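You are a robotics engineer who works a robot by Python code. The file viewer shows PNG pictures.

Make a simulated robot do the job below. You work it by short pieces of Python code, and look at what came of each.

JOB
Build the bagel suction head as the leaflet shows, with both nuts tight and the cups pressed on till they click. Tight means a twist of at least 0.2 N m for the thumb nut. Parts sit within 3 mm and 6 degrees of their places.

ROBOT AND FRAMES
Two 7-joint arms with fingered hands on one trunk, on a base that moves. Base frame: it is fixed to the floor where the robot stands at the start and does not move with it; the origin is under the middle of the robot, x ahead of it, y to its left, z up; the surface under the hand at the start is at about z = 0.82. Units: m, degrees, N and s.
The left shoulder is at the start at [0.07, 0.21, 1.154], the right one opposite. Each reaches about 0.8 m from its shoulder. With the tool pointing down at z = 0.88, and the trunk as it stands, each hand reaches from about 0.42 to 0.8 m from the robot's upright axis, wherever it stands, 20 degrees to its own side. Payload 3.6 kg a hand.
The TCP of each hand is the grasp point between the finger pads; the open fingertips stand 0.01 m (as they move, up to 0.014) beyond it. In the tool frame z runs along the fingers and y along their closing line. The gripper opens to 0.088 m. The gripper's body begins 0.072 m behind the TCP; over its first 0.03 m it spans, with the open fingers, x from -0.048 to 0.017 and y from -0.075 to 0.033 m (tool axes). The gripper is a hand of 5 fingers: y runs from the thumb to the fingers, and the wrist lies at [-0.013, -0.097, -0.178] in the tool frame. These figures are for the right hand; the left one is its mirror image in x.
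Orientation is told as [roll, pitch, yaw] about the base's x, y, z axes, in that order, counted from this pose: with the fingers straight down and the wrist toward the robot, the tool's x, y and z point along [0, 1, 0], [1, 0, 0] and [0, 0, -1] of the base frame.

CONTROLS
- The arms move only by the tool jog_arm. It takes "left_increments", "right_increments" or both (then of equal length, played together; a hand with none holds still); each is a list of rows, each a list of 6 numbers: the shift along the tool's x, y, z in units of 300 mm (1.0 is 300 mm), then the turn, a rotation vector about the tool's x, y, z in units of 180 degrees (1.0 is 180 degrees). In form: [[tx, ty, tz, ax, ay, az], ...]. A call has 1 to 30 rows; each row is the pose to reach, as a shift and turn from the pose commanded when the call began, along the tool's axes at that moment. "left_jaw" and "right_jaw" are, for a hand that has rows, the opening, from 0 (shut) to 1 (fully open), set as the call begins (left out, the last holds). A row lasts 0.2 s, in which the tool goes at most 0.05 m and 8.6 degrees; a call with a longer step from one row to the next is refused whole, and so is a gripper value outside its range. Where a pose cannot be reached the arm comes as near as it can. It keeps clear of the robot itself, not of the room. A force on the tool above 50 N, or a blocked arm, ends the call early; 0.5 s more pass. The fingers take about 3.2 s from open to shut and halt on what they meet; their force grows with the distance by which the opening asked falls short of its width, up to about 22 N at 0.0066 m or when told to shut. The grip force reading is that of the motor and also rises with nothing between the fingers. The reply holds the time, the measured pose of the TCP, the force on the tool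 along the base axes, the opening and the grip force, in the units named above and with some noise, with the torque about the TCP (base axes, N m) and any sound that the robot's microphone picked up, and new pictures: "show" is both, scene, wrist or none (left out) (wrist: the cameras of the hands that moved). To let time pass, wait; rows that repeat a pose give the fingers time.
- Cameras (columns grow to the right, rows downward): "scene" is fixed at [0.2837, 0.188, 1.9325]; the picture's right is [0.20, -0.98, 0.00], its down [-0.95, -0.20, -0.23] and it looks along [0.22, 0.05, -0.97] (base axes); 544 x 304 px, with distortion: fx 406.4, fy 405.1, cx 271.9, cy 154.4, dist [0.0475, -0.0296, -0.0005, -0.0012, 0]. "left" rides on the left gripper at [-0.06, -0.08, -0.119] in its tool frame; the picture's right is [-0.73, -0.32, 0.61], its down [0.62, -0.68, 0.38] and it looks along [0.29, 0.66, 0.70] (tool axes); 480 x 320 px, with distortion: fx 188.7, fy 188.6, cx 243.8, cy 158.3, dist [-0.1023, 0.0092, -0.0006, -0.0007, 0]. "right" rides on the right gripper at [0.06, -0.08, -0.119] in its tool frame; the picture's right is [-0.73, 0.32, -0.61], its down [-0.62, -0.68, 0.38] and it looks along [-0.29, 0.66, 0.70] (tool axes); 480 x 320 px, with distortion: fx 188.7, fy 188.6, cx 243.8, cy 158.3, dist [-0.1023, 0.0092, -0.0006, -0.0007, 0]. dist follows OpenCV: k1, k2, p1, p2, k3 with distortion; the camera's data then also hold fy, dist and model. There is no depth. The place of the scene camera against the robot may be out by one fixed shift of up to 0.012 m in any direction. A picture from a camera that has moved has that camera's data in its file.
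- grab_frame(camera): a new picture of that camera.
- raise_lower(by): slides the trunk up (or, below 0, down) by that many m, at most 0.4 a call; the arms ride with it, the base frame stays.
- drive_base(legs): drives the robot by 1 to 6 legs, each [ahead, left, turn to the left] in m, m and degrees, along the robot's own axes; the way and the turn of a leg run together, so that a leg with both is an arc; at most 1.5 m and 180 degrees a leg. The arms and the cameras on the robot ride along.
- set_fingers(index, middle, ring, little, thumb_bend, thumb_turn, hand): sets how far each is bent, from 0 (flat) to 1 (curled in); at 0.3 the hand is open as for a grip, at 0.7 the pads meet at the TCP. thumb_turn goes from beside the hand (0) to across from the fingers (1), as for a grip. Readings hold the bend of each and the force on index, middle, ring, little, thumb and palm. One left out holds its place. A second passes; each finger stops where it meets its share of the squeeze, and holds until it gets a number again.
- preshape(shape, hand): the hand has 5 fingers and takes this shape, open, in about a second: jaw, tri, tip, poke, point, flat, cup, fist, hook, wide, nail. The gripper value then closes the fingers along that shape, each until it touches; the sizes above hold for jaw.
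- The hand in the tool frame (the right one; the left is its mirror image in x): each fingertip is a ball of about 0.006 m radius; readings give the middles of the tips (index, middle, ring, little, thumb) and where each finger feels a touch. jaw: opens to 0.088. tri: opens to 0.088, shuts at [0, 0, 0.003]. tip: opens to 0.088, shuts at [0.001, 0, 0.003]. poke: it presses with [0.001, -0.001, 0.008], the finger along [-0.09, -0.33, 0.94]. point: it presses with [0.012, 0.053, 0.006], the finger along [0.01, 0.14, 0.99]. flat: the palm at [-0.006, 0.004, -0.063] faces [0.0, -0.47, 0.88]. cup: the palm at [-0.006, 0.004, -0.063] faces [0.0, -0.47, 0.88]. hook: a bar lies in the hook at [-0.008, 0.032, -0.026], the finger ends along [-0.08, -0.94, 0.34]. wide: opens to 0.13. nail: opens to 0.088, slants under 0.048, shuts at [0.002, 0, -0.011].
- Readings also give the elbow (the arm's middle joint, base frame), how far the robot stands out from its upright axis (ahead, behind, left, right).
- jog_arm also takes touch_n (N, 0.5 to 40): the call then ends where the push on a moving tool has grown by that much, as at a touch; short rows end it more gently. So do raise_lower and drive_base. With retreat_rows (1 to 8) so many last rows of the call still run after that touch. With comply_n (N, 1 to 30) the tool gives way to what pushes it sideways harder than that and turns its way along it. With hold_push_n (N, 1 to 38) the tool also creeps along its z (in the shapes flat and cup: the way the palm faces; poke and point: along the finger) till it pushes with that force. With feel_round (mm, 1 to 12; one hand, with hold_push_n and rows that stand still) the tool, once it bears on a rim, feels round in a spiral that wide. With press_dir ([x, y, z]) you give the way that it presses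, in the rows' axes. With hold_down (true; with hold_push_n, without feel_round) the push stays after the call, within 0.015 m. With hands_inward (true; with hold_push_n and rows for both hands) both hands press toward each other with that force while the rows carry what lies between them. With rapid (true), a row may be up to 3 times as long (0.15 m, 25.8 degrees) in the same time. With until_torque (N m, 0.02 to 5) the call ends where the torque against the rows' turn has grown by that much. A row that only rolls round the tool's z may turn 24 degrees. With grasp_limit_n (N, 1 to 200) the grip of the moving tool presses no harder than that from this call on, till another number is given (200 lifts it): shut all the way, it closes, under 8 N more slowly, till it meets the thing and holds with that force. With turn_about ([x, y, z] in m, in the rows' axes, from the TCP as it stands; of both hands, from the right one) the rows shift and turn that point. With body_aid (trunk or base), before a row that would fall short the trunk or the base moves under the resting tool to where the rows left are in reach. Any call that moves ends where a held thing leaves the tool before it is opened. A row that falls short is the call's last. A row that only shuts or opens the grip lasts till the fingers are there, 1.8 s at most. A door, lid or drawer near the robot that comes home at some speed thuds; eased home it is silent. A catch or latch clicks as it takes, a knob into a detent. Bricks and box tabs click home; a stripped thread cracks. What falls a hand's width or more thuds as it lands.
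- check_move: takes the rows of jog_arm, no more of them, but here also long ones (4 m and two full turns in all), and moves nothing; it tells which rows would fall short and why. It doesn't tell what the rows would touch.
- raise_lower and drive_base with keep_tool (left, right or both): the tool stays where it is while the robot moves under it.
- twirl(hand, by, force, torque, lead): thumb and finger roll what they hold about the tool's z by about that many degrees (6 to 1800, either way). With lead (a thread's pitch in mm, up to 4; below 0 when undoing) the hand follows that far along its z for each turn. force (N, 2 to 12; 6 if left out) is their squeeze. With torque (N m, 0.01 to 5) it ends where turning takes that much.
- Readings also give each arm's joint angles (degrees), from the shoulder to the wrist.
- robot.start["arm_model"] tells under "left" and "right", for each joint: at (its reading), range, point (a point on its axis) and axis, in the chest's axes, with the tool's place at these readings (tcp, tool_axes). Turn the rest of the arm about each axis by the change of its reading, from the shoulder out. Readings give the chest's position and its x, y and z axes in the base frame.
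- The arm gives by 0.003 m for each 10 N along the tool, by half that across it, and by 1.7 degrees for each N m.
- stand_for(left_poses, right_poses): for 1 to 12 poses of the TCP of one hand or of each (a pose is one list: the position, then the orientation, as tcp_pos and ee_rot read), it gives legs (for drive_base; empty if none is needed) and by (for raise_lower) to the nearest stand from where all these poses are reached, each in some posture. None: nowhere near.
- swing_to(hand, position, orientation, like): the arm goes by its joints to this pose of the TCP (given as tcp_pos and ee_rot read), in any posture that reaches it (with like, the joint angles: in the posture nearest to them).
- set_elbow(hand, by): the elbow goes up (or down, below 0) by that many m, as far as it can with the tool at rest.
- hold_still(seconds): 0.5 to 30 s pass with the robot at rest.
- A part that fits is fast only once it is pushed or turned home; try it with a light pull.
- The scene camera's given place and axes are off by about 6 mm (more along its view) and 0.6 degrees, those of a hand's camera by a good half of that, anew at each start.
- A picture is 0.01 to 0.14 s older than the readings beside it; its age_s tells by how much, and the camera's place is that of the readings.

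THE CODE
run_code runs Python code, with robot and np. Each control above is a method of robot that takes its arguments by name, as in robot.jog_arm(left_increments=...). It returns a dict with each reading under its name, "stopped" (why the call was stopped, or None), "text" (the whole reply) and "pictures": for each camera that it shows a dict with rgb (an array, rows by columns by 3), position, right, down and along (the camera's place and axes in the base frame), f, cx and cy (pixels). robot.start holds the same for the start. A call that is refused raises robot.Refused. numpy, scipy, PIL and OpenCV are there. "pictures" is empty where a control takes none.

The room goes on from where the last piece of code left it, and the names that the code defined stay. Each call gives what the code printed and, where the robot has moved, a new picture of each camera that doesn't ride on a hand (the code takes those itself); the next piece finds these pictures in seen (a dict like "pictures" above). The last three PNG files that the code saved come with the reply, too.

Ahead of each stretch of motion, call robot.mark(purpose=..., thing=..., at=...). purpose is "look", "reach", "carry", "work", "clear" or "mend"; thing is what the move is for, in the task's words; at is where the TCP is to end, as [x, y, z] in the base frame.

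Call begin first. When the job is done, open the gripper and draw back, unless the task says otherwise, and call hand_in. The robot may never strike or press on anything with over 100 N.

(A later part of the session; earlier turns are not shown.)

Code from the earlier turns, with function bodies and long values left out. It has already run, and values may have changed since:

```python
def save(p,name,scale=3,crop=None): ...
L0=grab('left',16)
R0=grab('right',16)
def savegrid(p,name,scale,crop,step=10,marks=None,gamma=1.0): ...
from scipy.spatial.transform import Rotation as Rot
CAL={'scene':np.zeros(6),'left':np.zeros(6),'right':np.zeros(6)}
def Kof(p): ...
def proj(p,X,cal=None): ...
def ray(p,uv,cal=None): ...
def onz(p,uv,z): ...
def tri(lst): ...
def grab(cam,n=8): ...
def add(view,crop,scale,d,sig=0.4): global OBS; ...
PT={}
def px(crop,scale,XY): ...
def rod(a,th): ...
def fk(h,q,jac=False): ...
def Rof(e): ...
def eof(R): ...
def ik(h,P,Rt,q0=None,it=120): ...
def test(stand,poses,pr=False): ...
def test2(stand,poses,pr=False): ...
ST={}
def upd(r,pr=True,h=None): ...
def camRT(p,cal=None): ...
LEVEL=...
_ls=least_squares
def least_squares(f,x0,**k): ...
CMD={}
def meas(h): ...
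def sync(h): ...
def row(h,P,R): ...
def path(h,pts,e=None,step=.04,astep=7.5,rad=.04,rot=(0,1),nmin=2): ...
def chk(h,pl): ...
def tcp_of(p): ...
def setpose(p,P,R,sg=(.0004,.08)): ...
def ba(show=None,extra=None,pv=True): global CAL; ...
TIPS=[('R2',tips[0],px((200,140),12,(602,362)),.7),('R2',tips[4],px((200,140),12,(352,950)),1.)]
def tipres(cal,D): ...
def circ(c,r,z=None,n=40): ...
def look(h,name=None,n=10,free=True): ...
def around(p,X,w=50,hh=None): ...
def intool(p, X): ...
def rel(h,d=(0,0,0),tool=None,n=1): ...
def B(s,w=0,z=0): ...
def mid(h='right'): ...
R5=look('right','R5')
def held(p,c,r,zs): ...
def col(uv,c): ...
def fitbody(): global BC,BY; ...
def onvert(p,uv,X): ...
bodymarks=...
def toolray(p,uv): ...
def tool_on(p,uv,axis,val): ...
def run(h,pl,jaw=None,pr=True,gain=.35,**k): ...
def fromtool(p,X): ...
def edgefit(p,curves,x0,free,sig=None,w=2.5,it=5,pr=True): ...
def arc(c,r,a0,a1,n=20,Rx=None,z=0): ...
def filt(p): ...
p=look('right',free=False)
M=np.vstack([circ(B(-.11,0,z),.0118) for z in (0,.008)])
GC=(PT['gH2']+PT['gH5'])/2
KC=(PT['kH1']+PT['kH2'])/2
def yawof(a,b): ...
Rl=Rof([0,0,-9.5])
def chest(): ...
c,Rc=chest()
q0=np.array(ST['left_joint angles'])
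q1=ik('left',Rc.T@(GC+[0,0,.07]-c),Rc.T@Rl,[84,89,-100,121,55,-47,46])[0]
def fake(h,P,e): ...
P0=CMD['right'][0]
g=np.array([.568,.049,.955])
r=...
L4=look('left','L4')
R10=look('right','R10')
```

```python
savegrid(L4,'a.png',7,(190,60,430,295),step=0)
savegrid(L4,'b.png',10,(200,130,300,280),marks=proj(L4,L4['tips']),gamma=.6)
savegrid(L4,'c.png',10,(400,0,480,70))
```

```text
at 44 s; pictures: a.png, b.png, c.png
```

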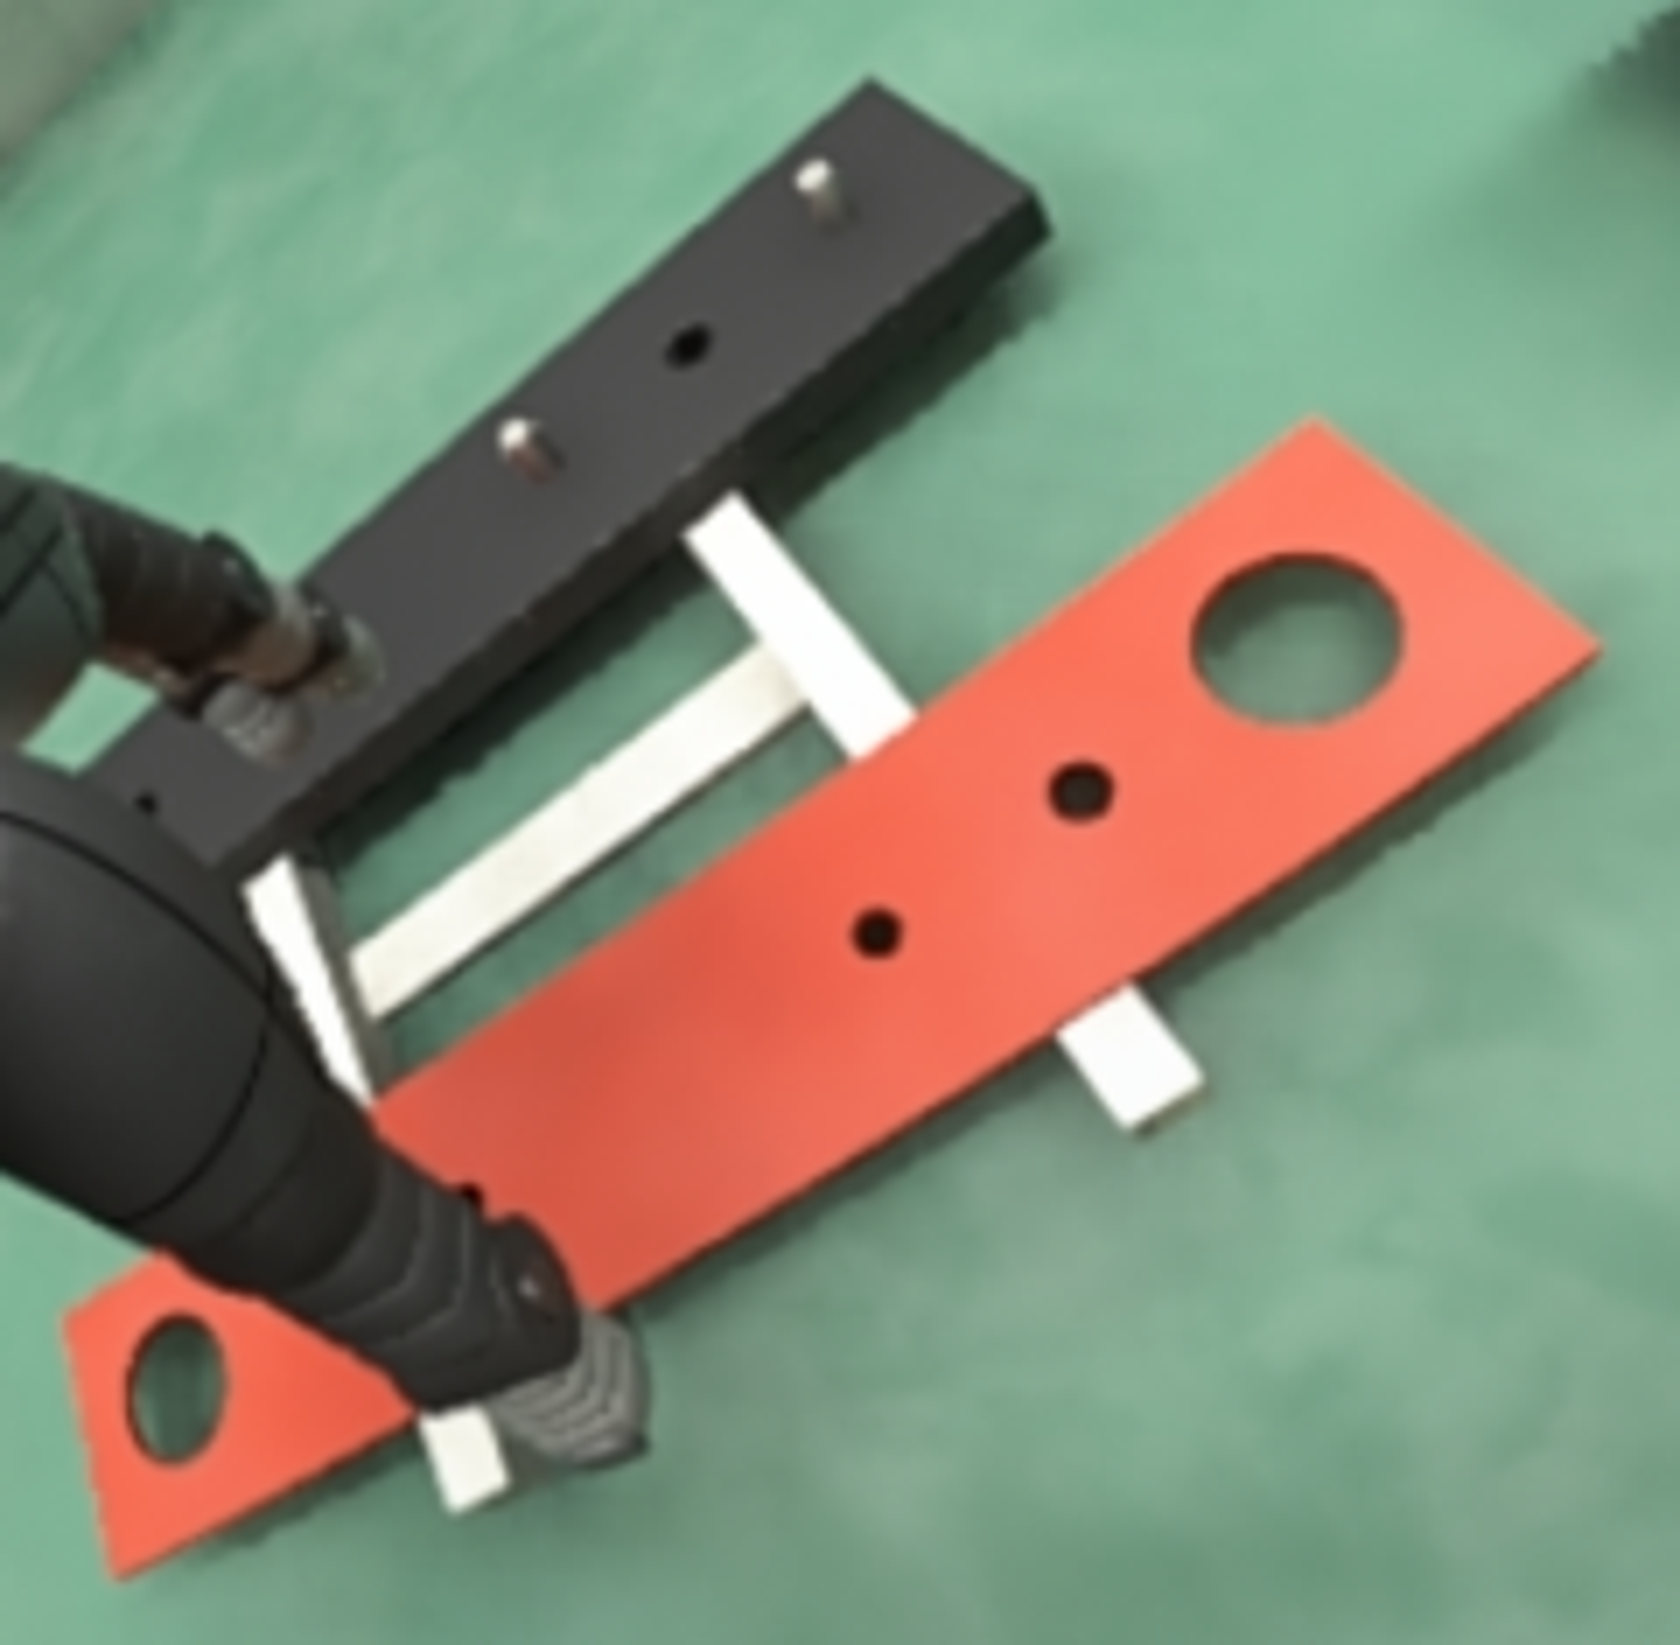

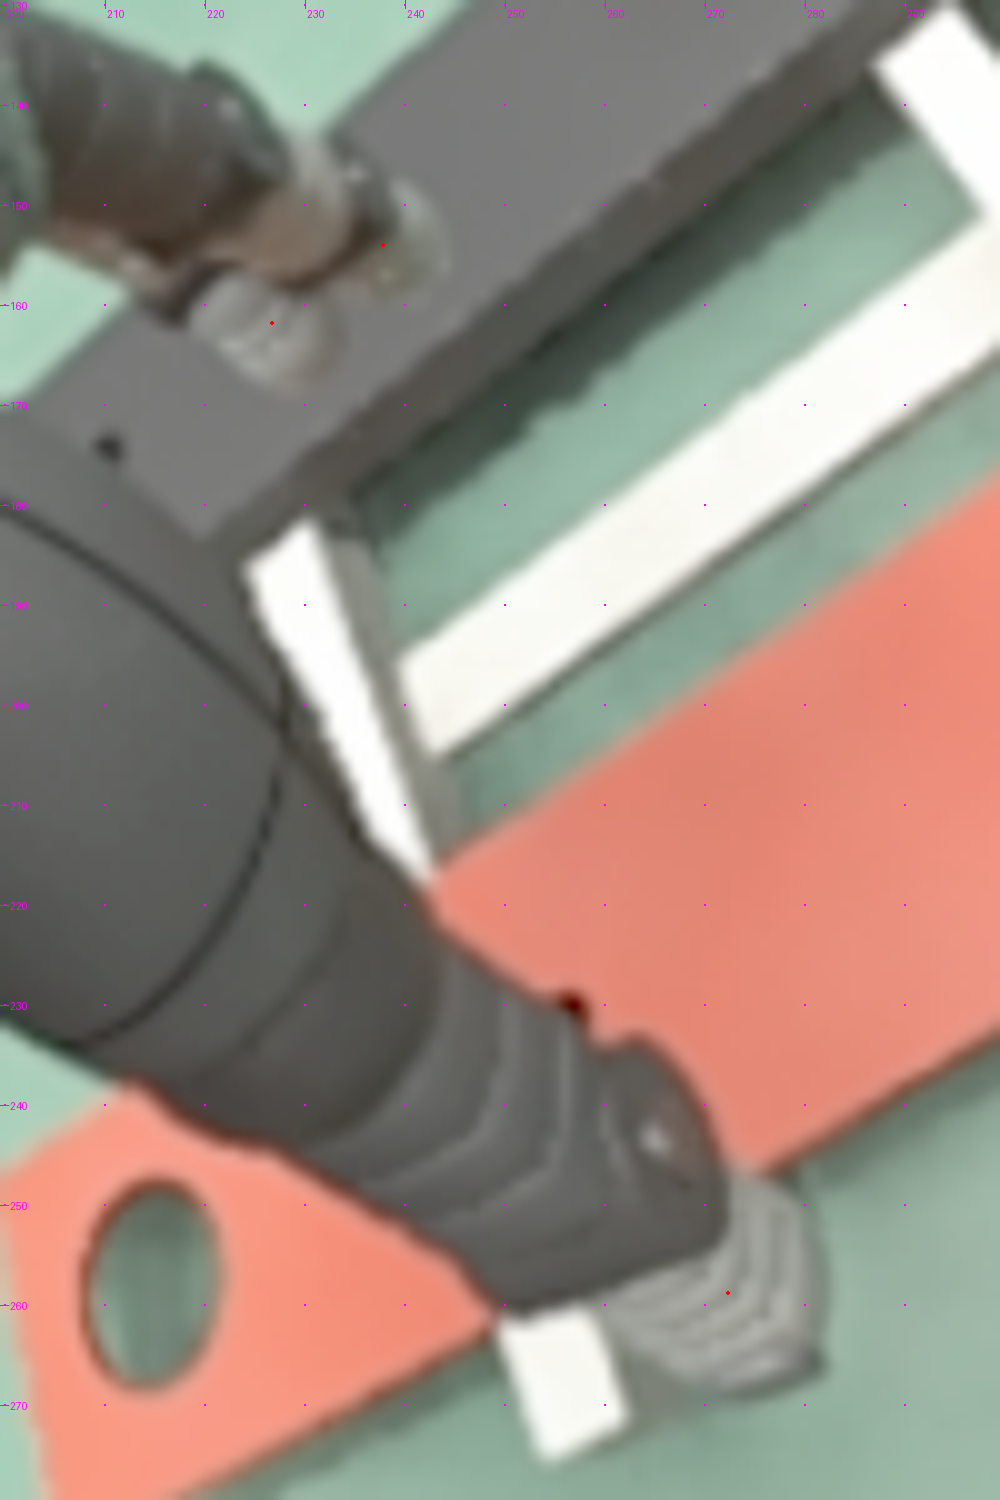

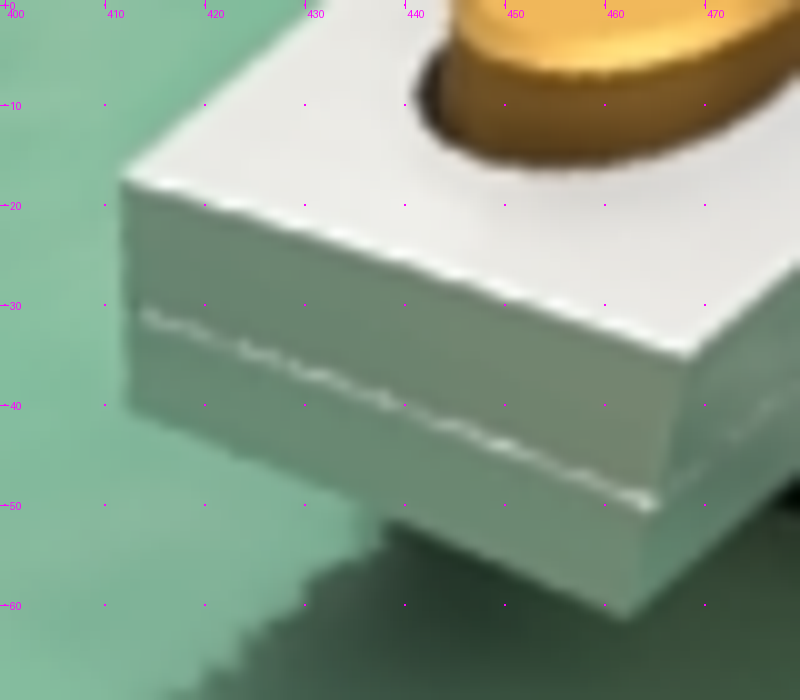

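```python
add('L4',(190,60),7,dict(gFR=(1315,413),gNR=(1606,644),gNL=(113,1585),gFL=(60,1315),gH1=(176,1389),gH4=(877,932),gH5=(1081,791),gH6=(1295,638),kFR=(870,73),kNR=(1035,187),kH2=(689,345),kN3=(515,435),kN4=(814,177)),0.35)
add('L4',(400,0),10,dict(bFL=(116,178),bNL=(690,361)),0.4)
add('R10',(50,0),6,dict(bFR=(600,620),bNR=(324,696),slotR=(268,326),sRt=(324,247),boltR=(60,573),tTL=(1008,892),tBL=(379,1260),n1=(847,1278),c1=(1028,1007),c2=(1163,1203),c4=(1420,1569)),0.4)
TIPS+=[('L4',L4['tips'][0],px((200,130),10,(388,242)),.8),('L4',L4['tips'][1],px((200,130),10,(280,328)),.8),('L4',L4['tips'][4],px((200,130),10,(730,1288)),1.)]
ba(show=['g','k','n','c'],pv=False);fitbody()
GC=(PT['gH2']+PT['gH5'])/2;KC=(PT['kH1']+PT['kH2'])/2
print(GC,yawof('gH1','gH6'),KC,yawof('kH1','kH2'))
print('plate side',onvert(L4,px((190,60),7,[(1035,187),(1055,234)]),PT['kNR']))
d=intool(L4,GC);print(d)
P,R=CMD['left'];tgt=P+R@(d+[0,0.0005,-.0012])
r=run('left',path('left',[[tgt[0],tgt[1],tgt[2]+.03],tgt+[0,0,.008]],step=.022),jaw=.064/.088)
r=run('left',rel('left',[0,0,-.008],n=2),touch_n=3)
L5=look('left','L5');L5['sg']=(.001,.15)
savegrid(L5,'a.png',5,(150,30,480,320),step=0,marks=proj(L5,[PT[k] for k in PT if k[0] in 'gk']+list(L5['tips'])))
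print(L5['tt'])
```

```text
c1 [0.6451 0.0628 0.8536] sd [0.8 0.6 1.1] S0[-0.1  0.1] L0[-0.1  0. ] R0[0. 0.] R7[0.1 0. ] R10[-0.1 -0.2]
c2 [0.6352 0.0036 0.8536] sd [0.8 0.7 1.1] S0[0.  0.1] L0[0.2 0.1] R0[ 0.1 -0.1] R1[ 0.  -0.1] R7[-0.1  0. ] R10[ 0.1 -0. ]
c3 [ 0.6252 -0.0556  0.8536] sd [0.8 0.8 1.1] S0[-0.1 -0. ] L0[0. 0.] R0[ 0.1 -0. ] R1[0.1 0.1]
c4 [ 0.6153 -0.1148  0.8536] sd [0.8 0.9 1.1] S0[ 0. -0.] L0[ 0.1 -0.1] R0[-0.2  0.2] R1[ 0. -0.] R10[-0.  -0.1]
gFL [0.6751 0.7835 0.8364] sd [1.2 1.2 1.1] L1[ 0.  -0.2] S0[-0.2  0.2] L4[-0.  -0.1]
gFR [0.6299 0.5158 0.8364] sd [0.8 0.6 1.1] L1[-0.1  0.2] S0[-0.1 -0.1] R5[0.1 0.4] L4[-0.2  0.1]
gH1 [0.6454 0.7625 0.8364] sd [1.1 1.1 1.1] L1[-0.   0.1] S0[0.1 0.1] L4[-0.1 -0.1]
gH2 [0.64   0.7276 0.8363] sd [1.  1.1 1.1] L1[ 0.1 -0.1] S0[ 0. -0.] R5[-0.  -0.1]
gH3 [0.6341 0.693  0.8363] sd [1.  1.  1.1] L1[ 0. -0.] S0[0.1 0. ] R5[-0.  -0.1]
gH4 [0.6209 0.6141 0.8363] sd [0.9 0.7 1.1] L1[ 0.1 -0.1] S0[0. 0.] R5[-0.1 -0.1] L4[ 0. -0.]
gH5 [0.615  0.5795 0.8363] sd [0.8 0.7 1.1] L1[ 0.1 -0. ] S0[ 0.1 -0. ] R5[-0.1 -0.1] L4[-0.  -0.1]
gH6 [0.609  0.545  0.8364] sd [0.8 0.6 1.1] L1[-0.1  0. ] S0[0.1 0.2] R5[0. 0.] L4[-0.1  0. ]
gNL [0.6242 0.7914 0.8364] sd [1.1 1.2 1.1] L1[-0.2 -0. ] S0[-0.  0.] L4[ 0.1 -0. ]
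gNR [0.58   0.5238 0.8363] sd [0.7 0.6 1.1] L1[0.1 0.1] S0[-0.2 -0.8] R5[-0.1  0.2] L4[0.1 0. ]
kFR [0.738  0.4987 0.8467] sd [1.  0.7 1.1] L1[-0.2  0. ] S0[-0.2  0.1] R5[0.2 0.6] L4[-0.3  0.3]
kH1 [0.7474 0.7087 0.8467] sd [1.3 1.2 1.1] R5[-0.1  0. ] S0[ 0.1 -0.1]
kH2 [0.7232 0.5614 0.8467] sd [1.  0.7 1.1] L1[0.  0.1] S0[-0.1  0. ] R5[ 0.1 -0.1] L4[0.1 0. ]
kN2 [0.7428 0.6751 0.8579] sd [1.2 1.  1.2] L1[-0.   0.2] S0[ 0. -0.] R5[ 0. -0.]
kN3 [0.7295 0.5961 0.8579] sd [1.1 0.7 1.1] L1[ 0.  -0.1] S0[ 0. -0.] R5[-0. -0.] L4[0. 0.]
kN4 [0.718  0.527  0.8579] sd [1.  0.7 1.1] L1[0.1 0.1] S0[0. 0.] R5[ 0.1 -0. ] L4[-0.1  0. ]
kNR [0.6887 0.5066 0.8466] sd [0.9 0.7 1.1] R5[ 0.3 -0.4] S0[-0.1 -0.1] L1[0.1 0.7] L4[ 0.3 -0.1]
n1 [0.5681 0.0494 0.8433] sd [0.6 0.6 1. ] S0[0.1 0.1] L0[-0.1  0.1] R0[-0.  -0.2] R1[0.2 0. ] R2[ 0.1 -0.1] R3[-0.1  0.1] R7[0.1 0.1] R10[-0. -0.]
n2 [ 0.5431 -0.0654  0.8433] sd [0.7 0.7 1. ] S0[-0.   0.1] L0[ 0.1 -0.1] R0[-0.2  0. ] R1[-0. -0.] R2[0.1 0. ] R7[-0.1 -0.1]
scene [ 2.4 -1.9 18.3] [-0.21  0.23 -0.15] sd [3.1 4.1 1.5] [0.21 0.16 0.08]
left [-0.8 -3.9 -1.7] [ 0.09  0.04 -0.73] sd [0.6 0.6 0.9] [0.13 0.13 0.1 ]
right [-2.5  0.8 -4.9] [-0.26  0.04  0.25] sd [0.5 0.5 0.8] [0.11 0.11 0.08]
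body [0.596  0.3137 0.8932] -9.474810747963764 scale 1.0018263802481342 {'bFL': np.complex128(25.1+135j), 'bFR': np.complex128(25-134.9j), 'bNL': np.complex128(-25.4+135j), 'bNR': np.complex128(-24.9-135.2j), 'slotL': np.complex128(0.2+59.9j), 'slotR': np.complex128(-0-59.9j), 'sLb': np.complex128(0.3+75j), 'sRb': np.complex128(0.2-75j), 'pR': np.complex128(-0.4-109.9j)}
[0.6275 0.6535 0.8363] -9.50257985672902 [0.7353 0.6351 0.8467] -9.329923649367867
plate side [[0.6888 0.5069 0.8467]
 [0.6886 0.5066 0.8341]]
[0.0005 0.     0.069 ]
t 45.5 stopped: None | left joints allow a turn about the tool's z of: [20.0, -40.0]
  left [0.6285, 0.6541, 0.8448] [-0.2, 0.2, -9.4] F [0.6, 0.1, 0.3] T [-0.04, 0.01, 0.02] w 0.0648 gf 0.1 ff [0.0, 0.1, 0.0, 0.0, 0.0, 0.0] q [47.9, 86.4, -71.4, 117.9, 47.1, -42.4, 50.5]
   err mm [-0.1  0.1 -0.5] deg [-0.16  0.23  0.1 ]
t 46.4 stopped: None | left joints allow a turn about the tool's z of: [20.0, -40.0]
  left [0.6289, 0.655, 0.837] [-0.2, 0.2, -9.4] F [0.7, 0.2, 0.4] T [0.01, 0.0, 0.03] w 0.065 gf 0.1 ff [0.1, 0.0, 0.0, 0.0, 0.0, 0.1] q [47.1, 85.8, -71.8, 117.2, 45.6, -41.6, 51.4]
   err mm [ 0.3  1.  -0.1] deg [-0.16  0.23  0.1 ]
[[-0.0073  0.0378  0.0042]
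 [ 0.0068  0.0381  0.0031]
 [ 0.0213 -0.0056 -0.0462]
 [ 0.0315 -0.0071 -0.0519]
 [-0.0002 -0.0392  0.0032]]
at 46 s; pictures: scene, a.png
```

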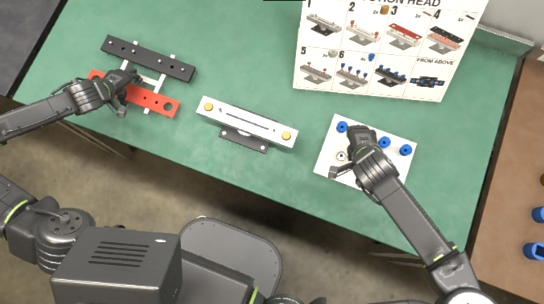

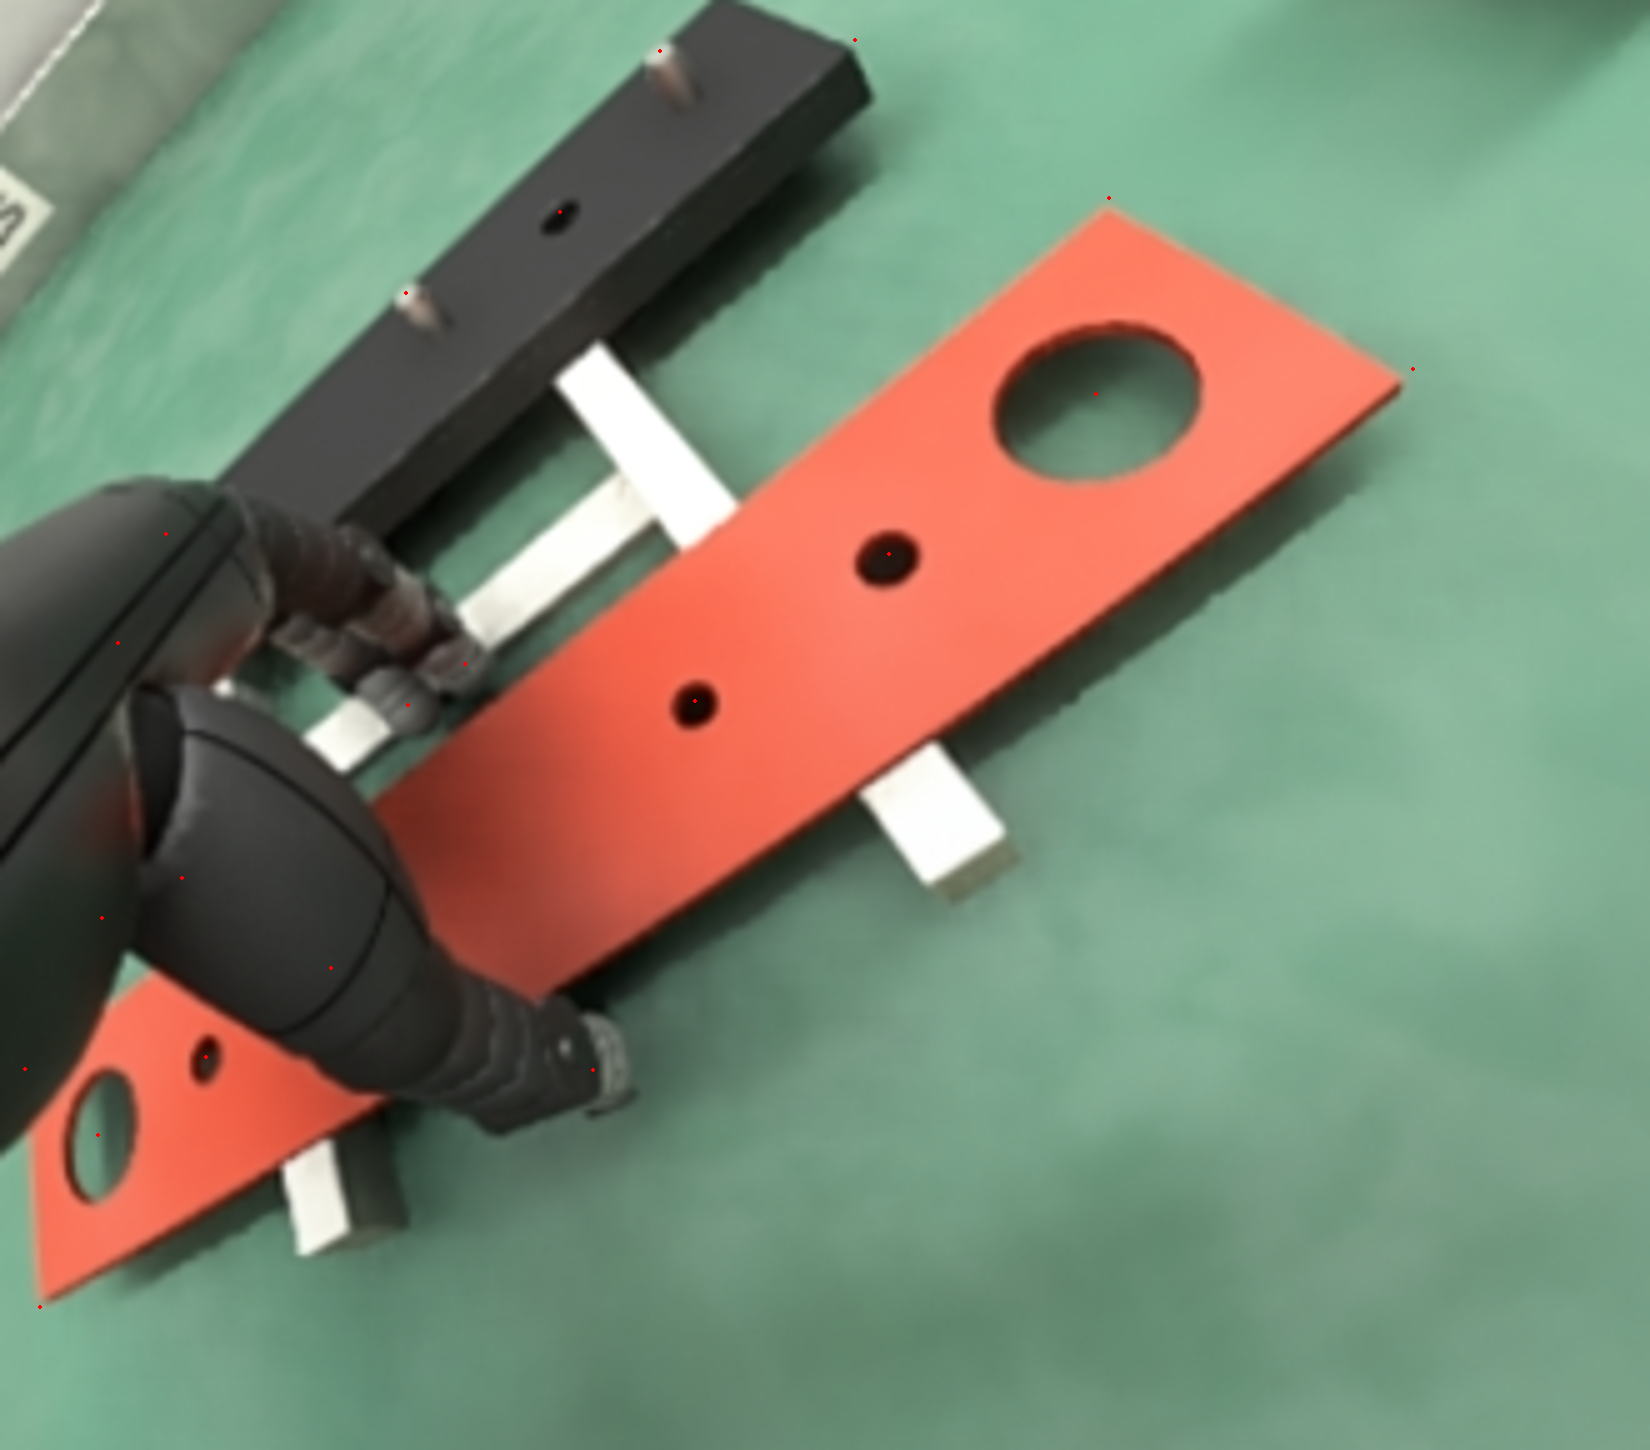

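```python
add('L5',(150,30),5,dict(gFR=(1108,206),gNR=(1404,379),gNL=(42,1305),gH1=(100,1136),gH2=(206,1060),gH4=(694,705),gH5=(887,559),gH6=(1094,400),kH2=(560,218),kN3=(407,297),kN4=(661,55)),0.35)
r=run('left',rel('left',[0,0,-.0008])*5,jaw=0,grasp_limit_n=14);print(r['left_fingertips'])
L6=look('left','L6',free=False);L6['sg']=(.001,.15)
savegrid(L6,'a.png',5,(150,30,480,320),step=0,marks=proj(L6,[PT[k] for k in PT if k[0] in 'gk']+list(L6['tips'])))
```

```text
t 49.0 stopped: None | left joints allow a turn about the tool's z of: [20.0, -40.0]
  left [0.6296, 0.6546, 0.8359] [-0.1, 0.2, -9.4] F [0.2, -0.2, -0.2] T [0.04, -0.03, -0.01] w 0.0198 gf 14.1 ff [9.7, 2.3, 0.9, 0.1, 12.5, 0.1] q [47.0, 85.7, -71.9, 117.1, 45.4, -41.6, 51.5]
   err mm [ 0.9  0.2 -0.4] deg [-0.07  0.21  0.1 ]
   touch [[-0.0079, 0.0247, -0.0296], [0.0078, 0.0283, -0.0285], [0.0245, 0.0192, -0.0252], None, [-0.0005, -0.0166, -0.0032]]
   meanF [0.18, -0.19, -0.3]
[[-0.007, 0.0139, 0.0016], [0.008, 0.0078, 0.0015], [0.0213, -0.0061, -0.0526], [0.0308, -0.0069, -0.0579], [0.0006, -0.0184, 0.0022]]
at 49 s; pictures: scene, a.png
```

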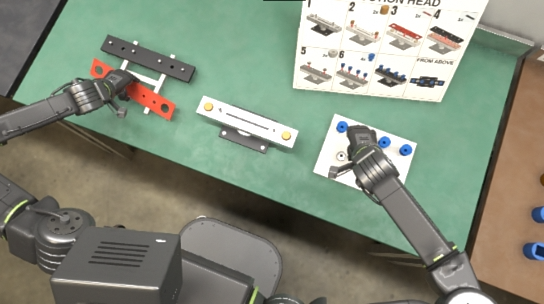

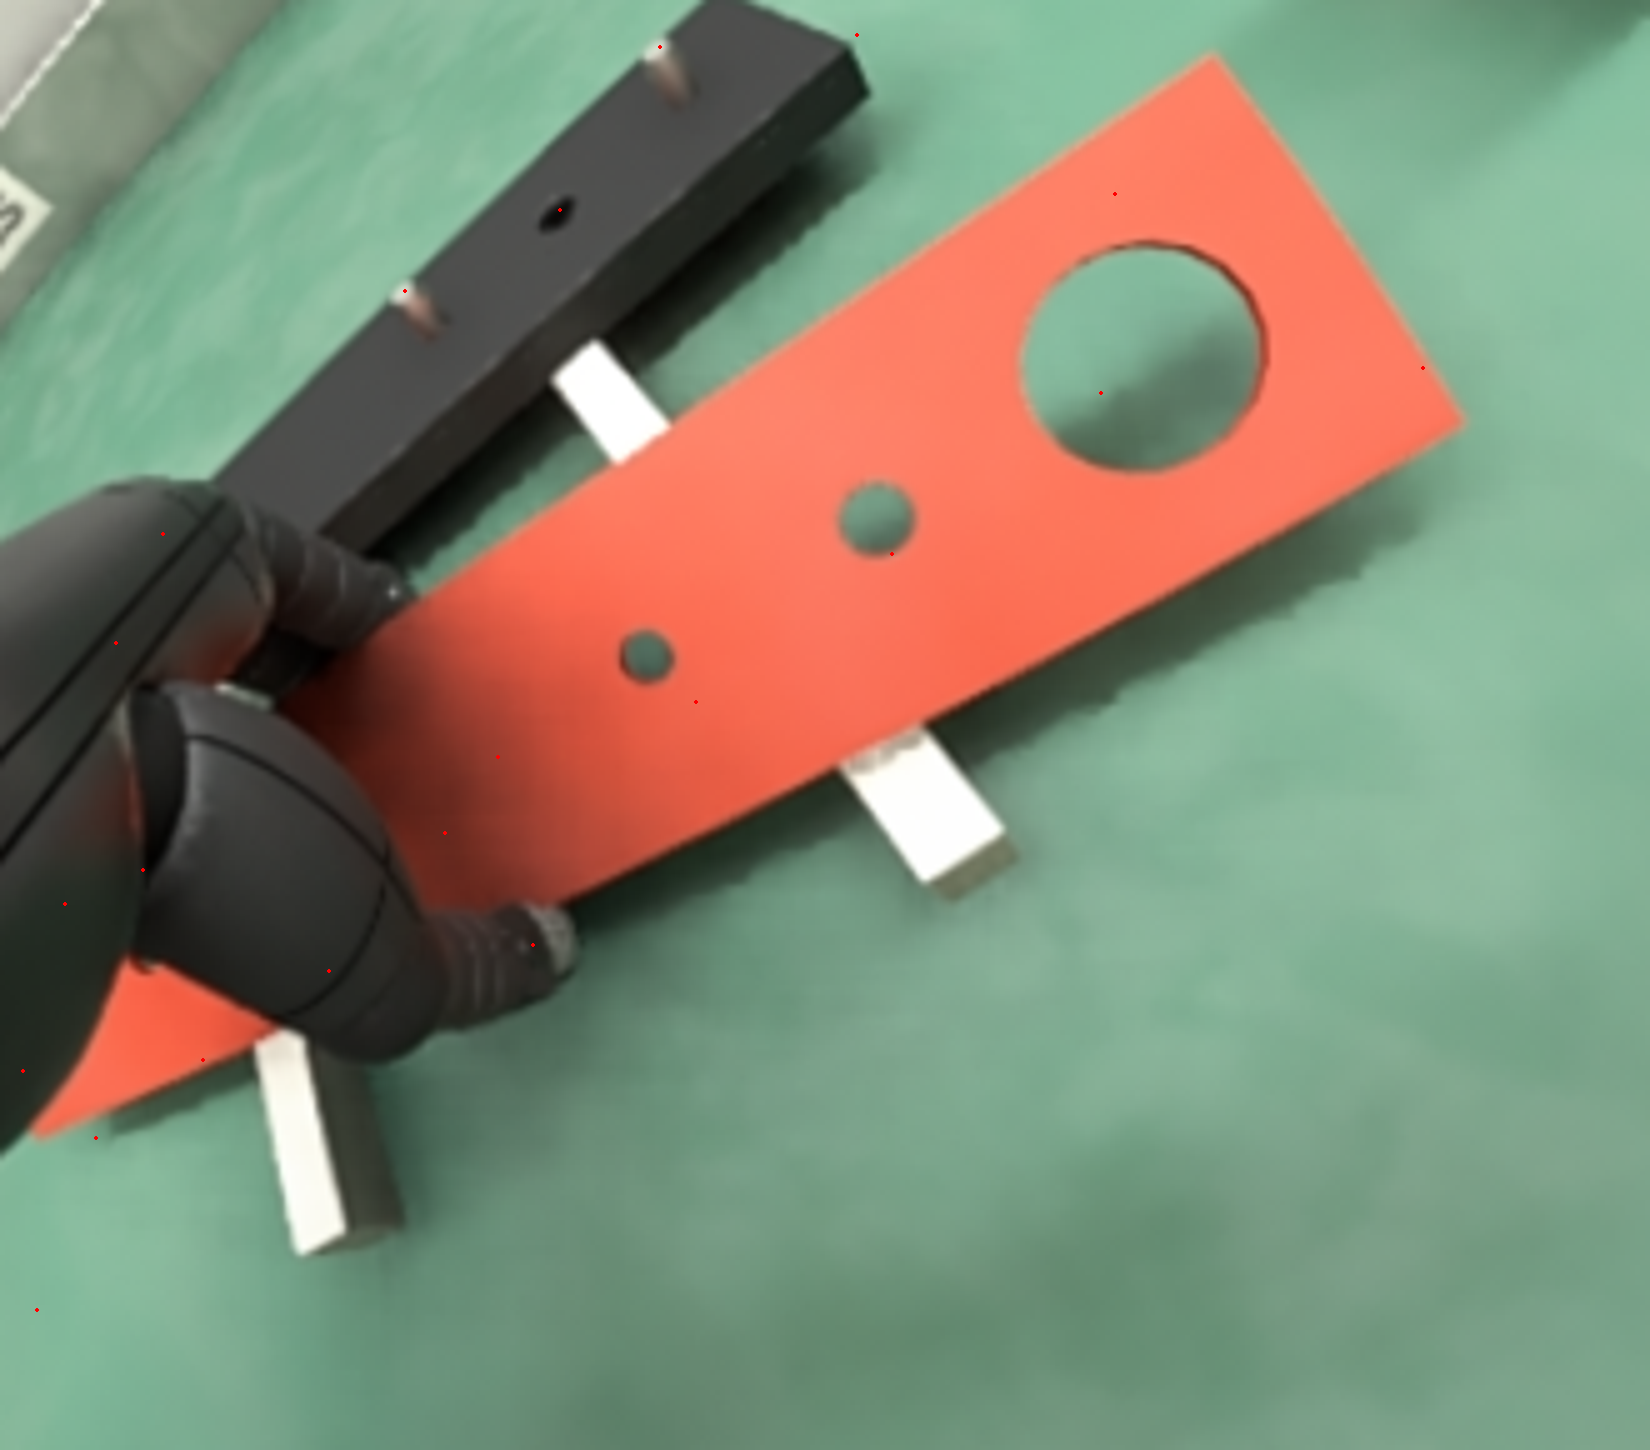

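```python
add('L6',(150,30),5,dict(kH2=(556,214),kN3=(404,294),kN4=(658,51),rl1=(926,884),rl2=(1006,828),rl3=(297,1256),rl4=(347,1228)),0.35)
add('L5',(150,30),5,dict(rl1=(928,886),rl2=(1008,831),rl3=(301,1257),rl4=(351,1229)),0.35)
add('L4',(190,60),7,dict(rl1=(1127,1132),rl2=(1206,1080),rl3=(452,1516),rl4=(510,1485)),0.35)
add('R5',(30,0),8,dict(rl1=(274,756),rl2=(304,830),rl3=(22,143),rl4=(43,199)),0.4)
LEVEL.append(['rl1','rl2','rl3','rl4'])
ba(show=['rl','gH5'],pv=False);print(CAL['L5'],CAL['L6'])
GC=(PT['gH2']+PT['gH5'])/2
print('gasket top in tool before',intool(L5,GC),'rail in tool now',intool(L6,PT['rl1']))
GM=dict(gFR=(-.135,.025),gNR=(-.135,-.025),gNL=(.135,-.025),gFL=(.135,.025),gH1=(.11,0),gH2=(.075,0),gH3=(.04,0),gH4=(-.04,0),gH5=(-.075,0),gH6=(-.11,0))
def pnp(p,obs,model=GM):
    X=np.array([list(model[k])+[0]*(3-len(model[k])) for k in obs]);uv=np.array(list(obs.values()))
    f=lambda x:(proj(p,fromtool(p,Rot.from_rotvec(x[3:]).apply(X)+x[:3]))-uv).ravel()
    s=_ls(f,np.zeros(6),x_scale=1e-3);print('pose',s.x[:3],np.degrees(s.x[3:]),'res',s.fun.round(1));return s.x
o={k:px((150,30),5,v) for k,v in dict(gFR=(1216,49),gNR=(1468,422),gNL=(37,1141),gH4=(646,657),gH5=(876,518),gH6=(1140,358)).items()}
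x=pnp(L6,o);print('edges (top face)',Rot.from_rotvec(x[3:]).apply([[0,-.025,0],[0,.025,0],[0,-.025,.002],[0,.025,.002]])+x[:3])
```

```text
gH5 [0.6153 0.5797 0.836 ] sd [0.7 0.6 1. ] L1[ 0.1 -0. ] S0[ 0.1 -0. ] R5[-0. -0.] L4[ 0. -0.] L5[-0.  0.]
rl1 [0.5794 0.6089 0.8324] sd [0.7 0.6 1.1] L6[-0.1 -0.1] L5[0.  0.1] L4[ 0.  -0.3] R5[-0.4  0.1]
rl2 [0.5776 0.5971 0.8324] sd [0.7 0.6 1.1] L6[0.  0.1] L5[0.  0.2] L4[ 0.  -0.2] R5[ 0.3 -0. ]
rl3 [0.599  0.7242 0.8324] sd [0.9 1.  1.2] L6[0.1 0. ] L5[ 0.1 -0. ] L4[-0.2 -0.2] R5[-0.3 -0.1]
rl4 [0.5971 0.7123 0.8324] sd [0.8 0.9 1.2] L6[0.  0.1] L5[0.1 0. ] L4[-0.  -0.3] R5[-0.1 -0.2]
scene [ 2.8 -1.7 18. ] [-0.19  0.2  -0.14] sd [3.1 4.1 1.4] [0.21 0.15 0.07]
left [-0.8 -3.7 -1.8] [ 0.15  0.03 -0.73] sd [0.5 0.6 0.9] [0.12 0.11 0.09]
right [-2.5  0.9 -4.6] [-0.26  0.03  0.27] sd [0.5 0.5 0.8] [0.11 0.11 0.08]
[ 0.0001 -0.0003  0.0006 -0.0013  0.0004  0.0002] [-0.0009 -0.0002  0.0005 -0.0008 -0.0006 -0.0008]
gasket top in tool before [-0.0004 -0.0012  0.0017] rail in tool now [-0.0528 -0.0415  0.0043]
pose [-0.0021  0.005  -0.0154] [-34.8276  -4.2011   8.9621] res [-0.3  0.1 -0.2  0.  -0.  -0.1 -0.1  0.1  0.   0.3  0.6 -0.3]
edges (top face) [[ 0.001  -0.0152 -0.0011]
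 [-0.0052  0.0252 -0.0297]
 [ 0.0008 -0.0141  0.0006]
 [-0.0054  0.0264 -0.0281]]
at 49 s; pictures: none, as the robot has not moved
```

```python
robot.mark(purpose='mend',thing='gasket',at=list(CMD['left'][0]+CMD['left'][1]@[0,.006,-.002]))
pl=rel('left',tool=[0,.006,-.002],n=6)
r=run('left',pl+[pl[-1]]*4,jaw=.066/.088);print(r['left_fingertips'])
L7=look('left','L7',free=False);L7['sg']=(.001,.15)
savegrid(L7,'a.png',5,(150,30,480,320),step=0,marks=proj(L7,[PT[k] for k in PT if k[0] in 'kr']+list(L7['tips'])))
```

```text
t 51.3 stopped: None | left joints allow a turn about the tool's z of: [20.0, -40.0]
  left [0.636, 0.6527, 0.8383] [-0.2, 0.2, -9.4] F [-0.1, 0.2, 0.1] T [0.01, -0.01, 0.01] w 0.0653 gf 0.1 ff [0.0, 0.0, 0.0, 0.0, 0.1, 0.0] q [47.5, 84.9, -71.4, 116.2, 46.5, -42.1, 50.4]
   err mm [ 1.1 -0.8  0.2] deg [-0.16  0.23  0.1 ]
   meanF [-0.35, 0.03, -0.12]
[[-0.0063, 0.0381, 0.0029], [0.0075, 0.0385, 0.0027], [0.0216, -0.0055, -0.0458], [0.0311, -0.0074, -0.052], [-0.0001, -0.04, 0.0016]]
at 51 s; pictures: scene, a.png
```

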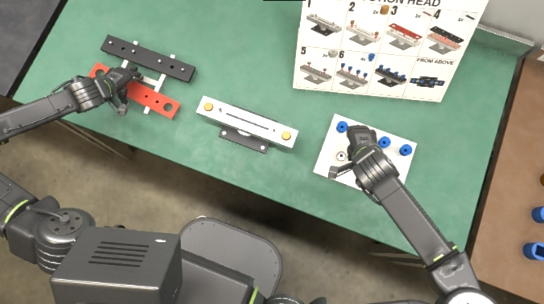

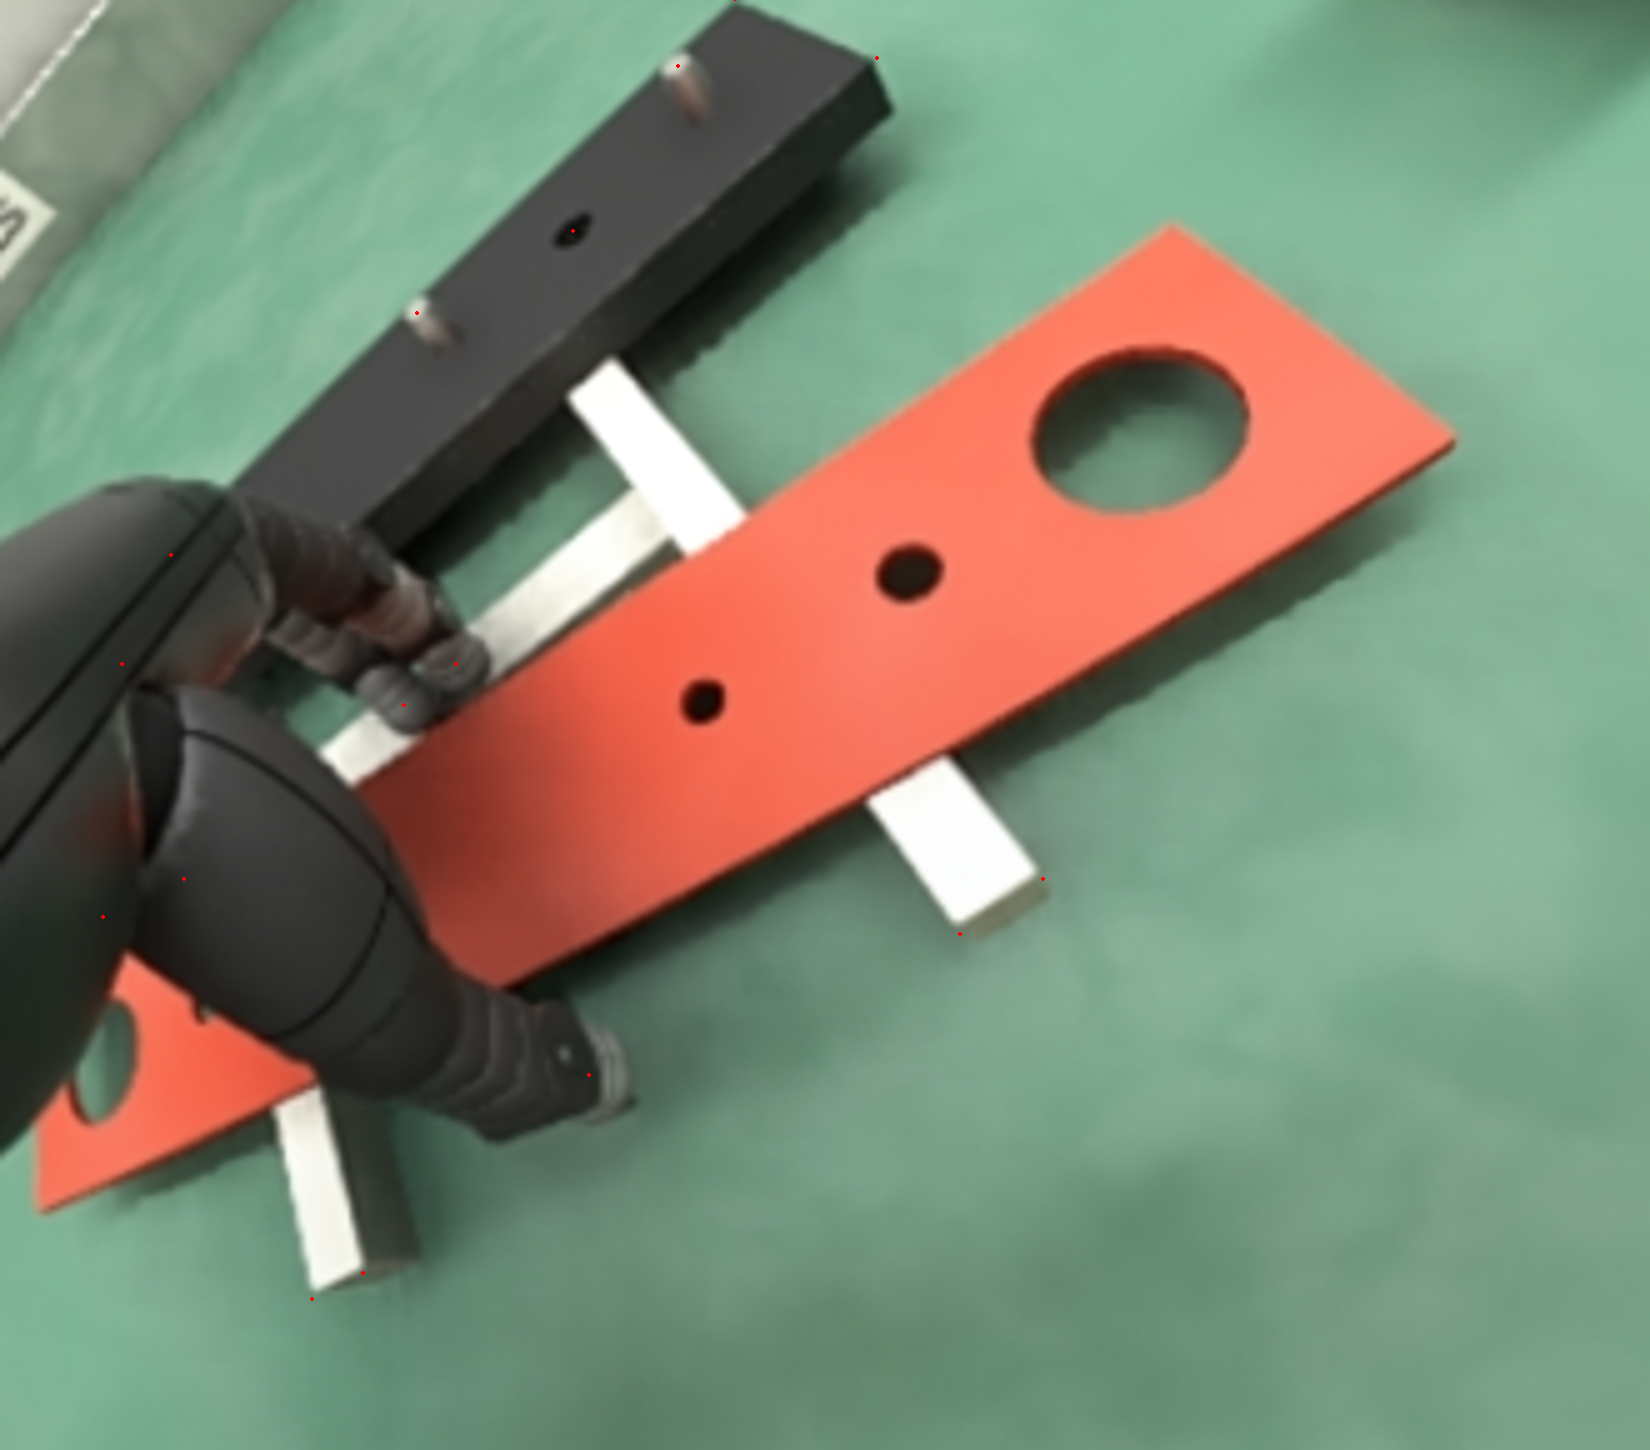

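```python
o={k:px((150,30),5,v) for k,v in dict(gFR=(1173,219),gNR=(1458,433),gNL=(39,1216),gH4=(703,701),gH5=(909,573),gH6=(1137,428)).items()}
x=pnp(L7,o)
o={k:px((150,30),5,v) for k,v in dict(gFR=(1108,206),gNR=(1404,379),gNL=(42,1305),gH1=(100,1136),gH2=(206,1060),gH4=(694,705),gH5=(887,559),gH6=(1094,400)).items()}
pnp(L5,o)
print(ST['left_bend'])
savegrid(L7,'a.png',14,(190,130,290,200),step=0,marks=proj(L7,L7['tips']),gamma=.6)
```

```text
pose [-0.0021  0.0023  0.0019] [-0.2588  0.0109  5.8145] res [ 0.1  0.3  0.1  0.2  0.1  0.  -0.   0.2 -0.  -0.2 -0.2 -0.5]
pose [-0.0007 -0.0018  0.001 ] [-0.3474  0.1194  0.0818] res [-0.1 -0.1  0.  -0.  -0.1 -0.2 -0.1 -0.1  0.1  0.2  0.2  0.1  0.1  0.1 -0.1 -0.1]
[0.4, 0.4, 0.95, 0.96, 0.4, 0.99]
at 51 s; pictures: a.png
```

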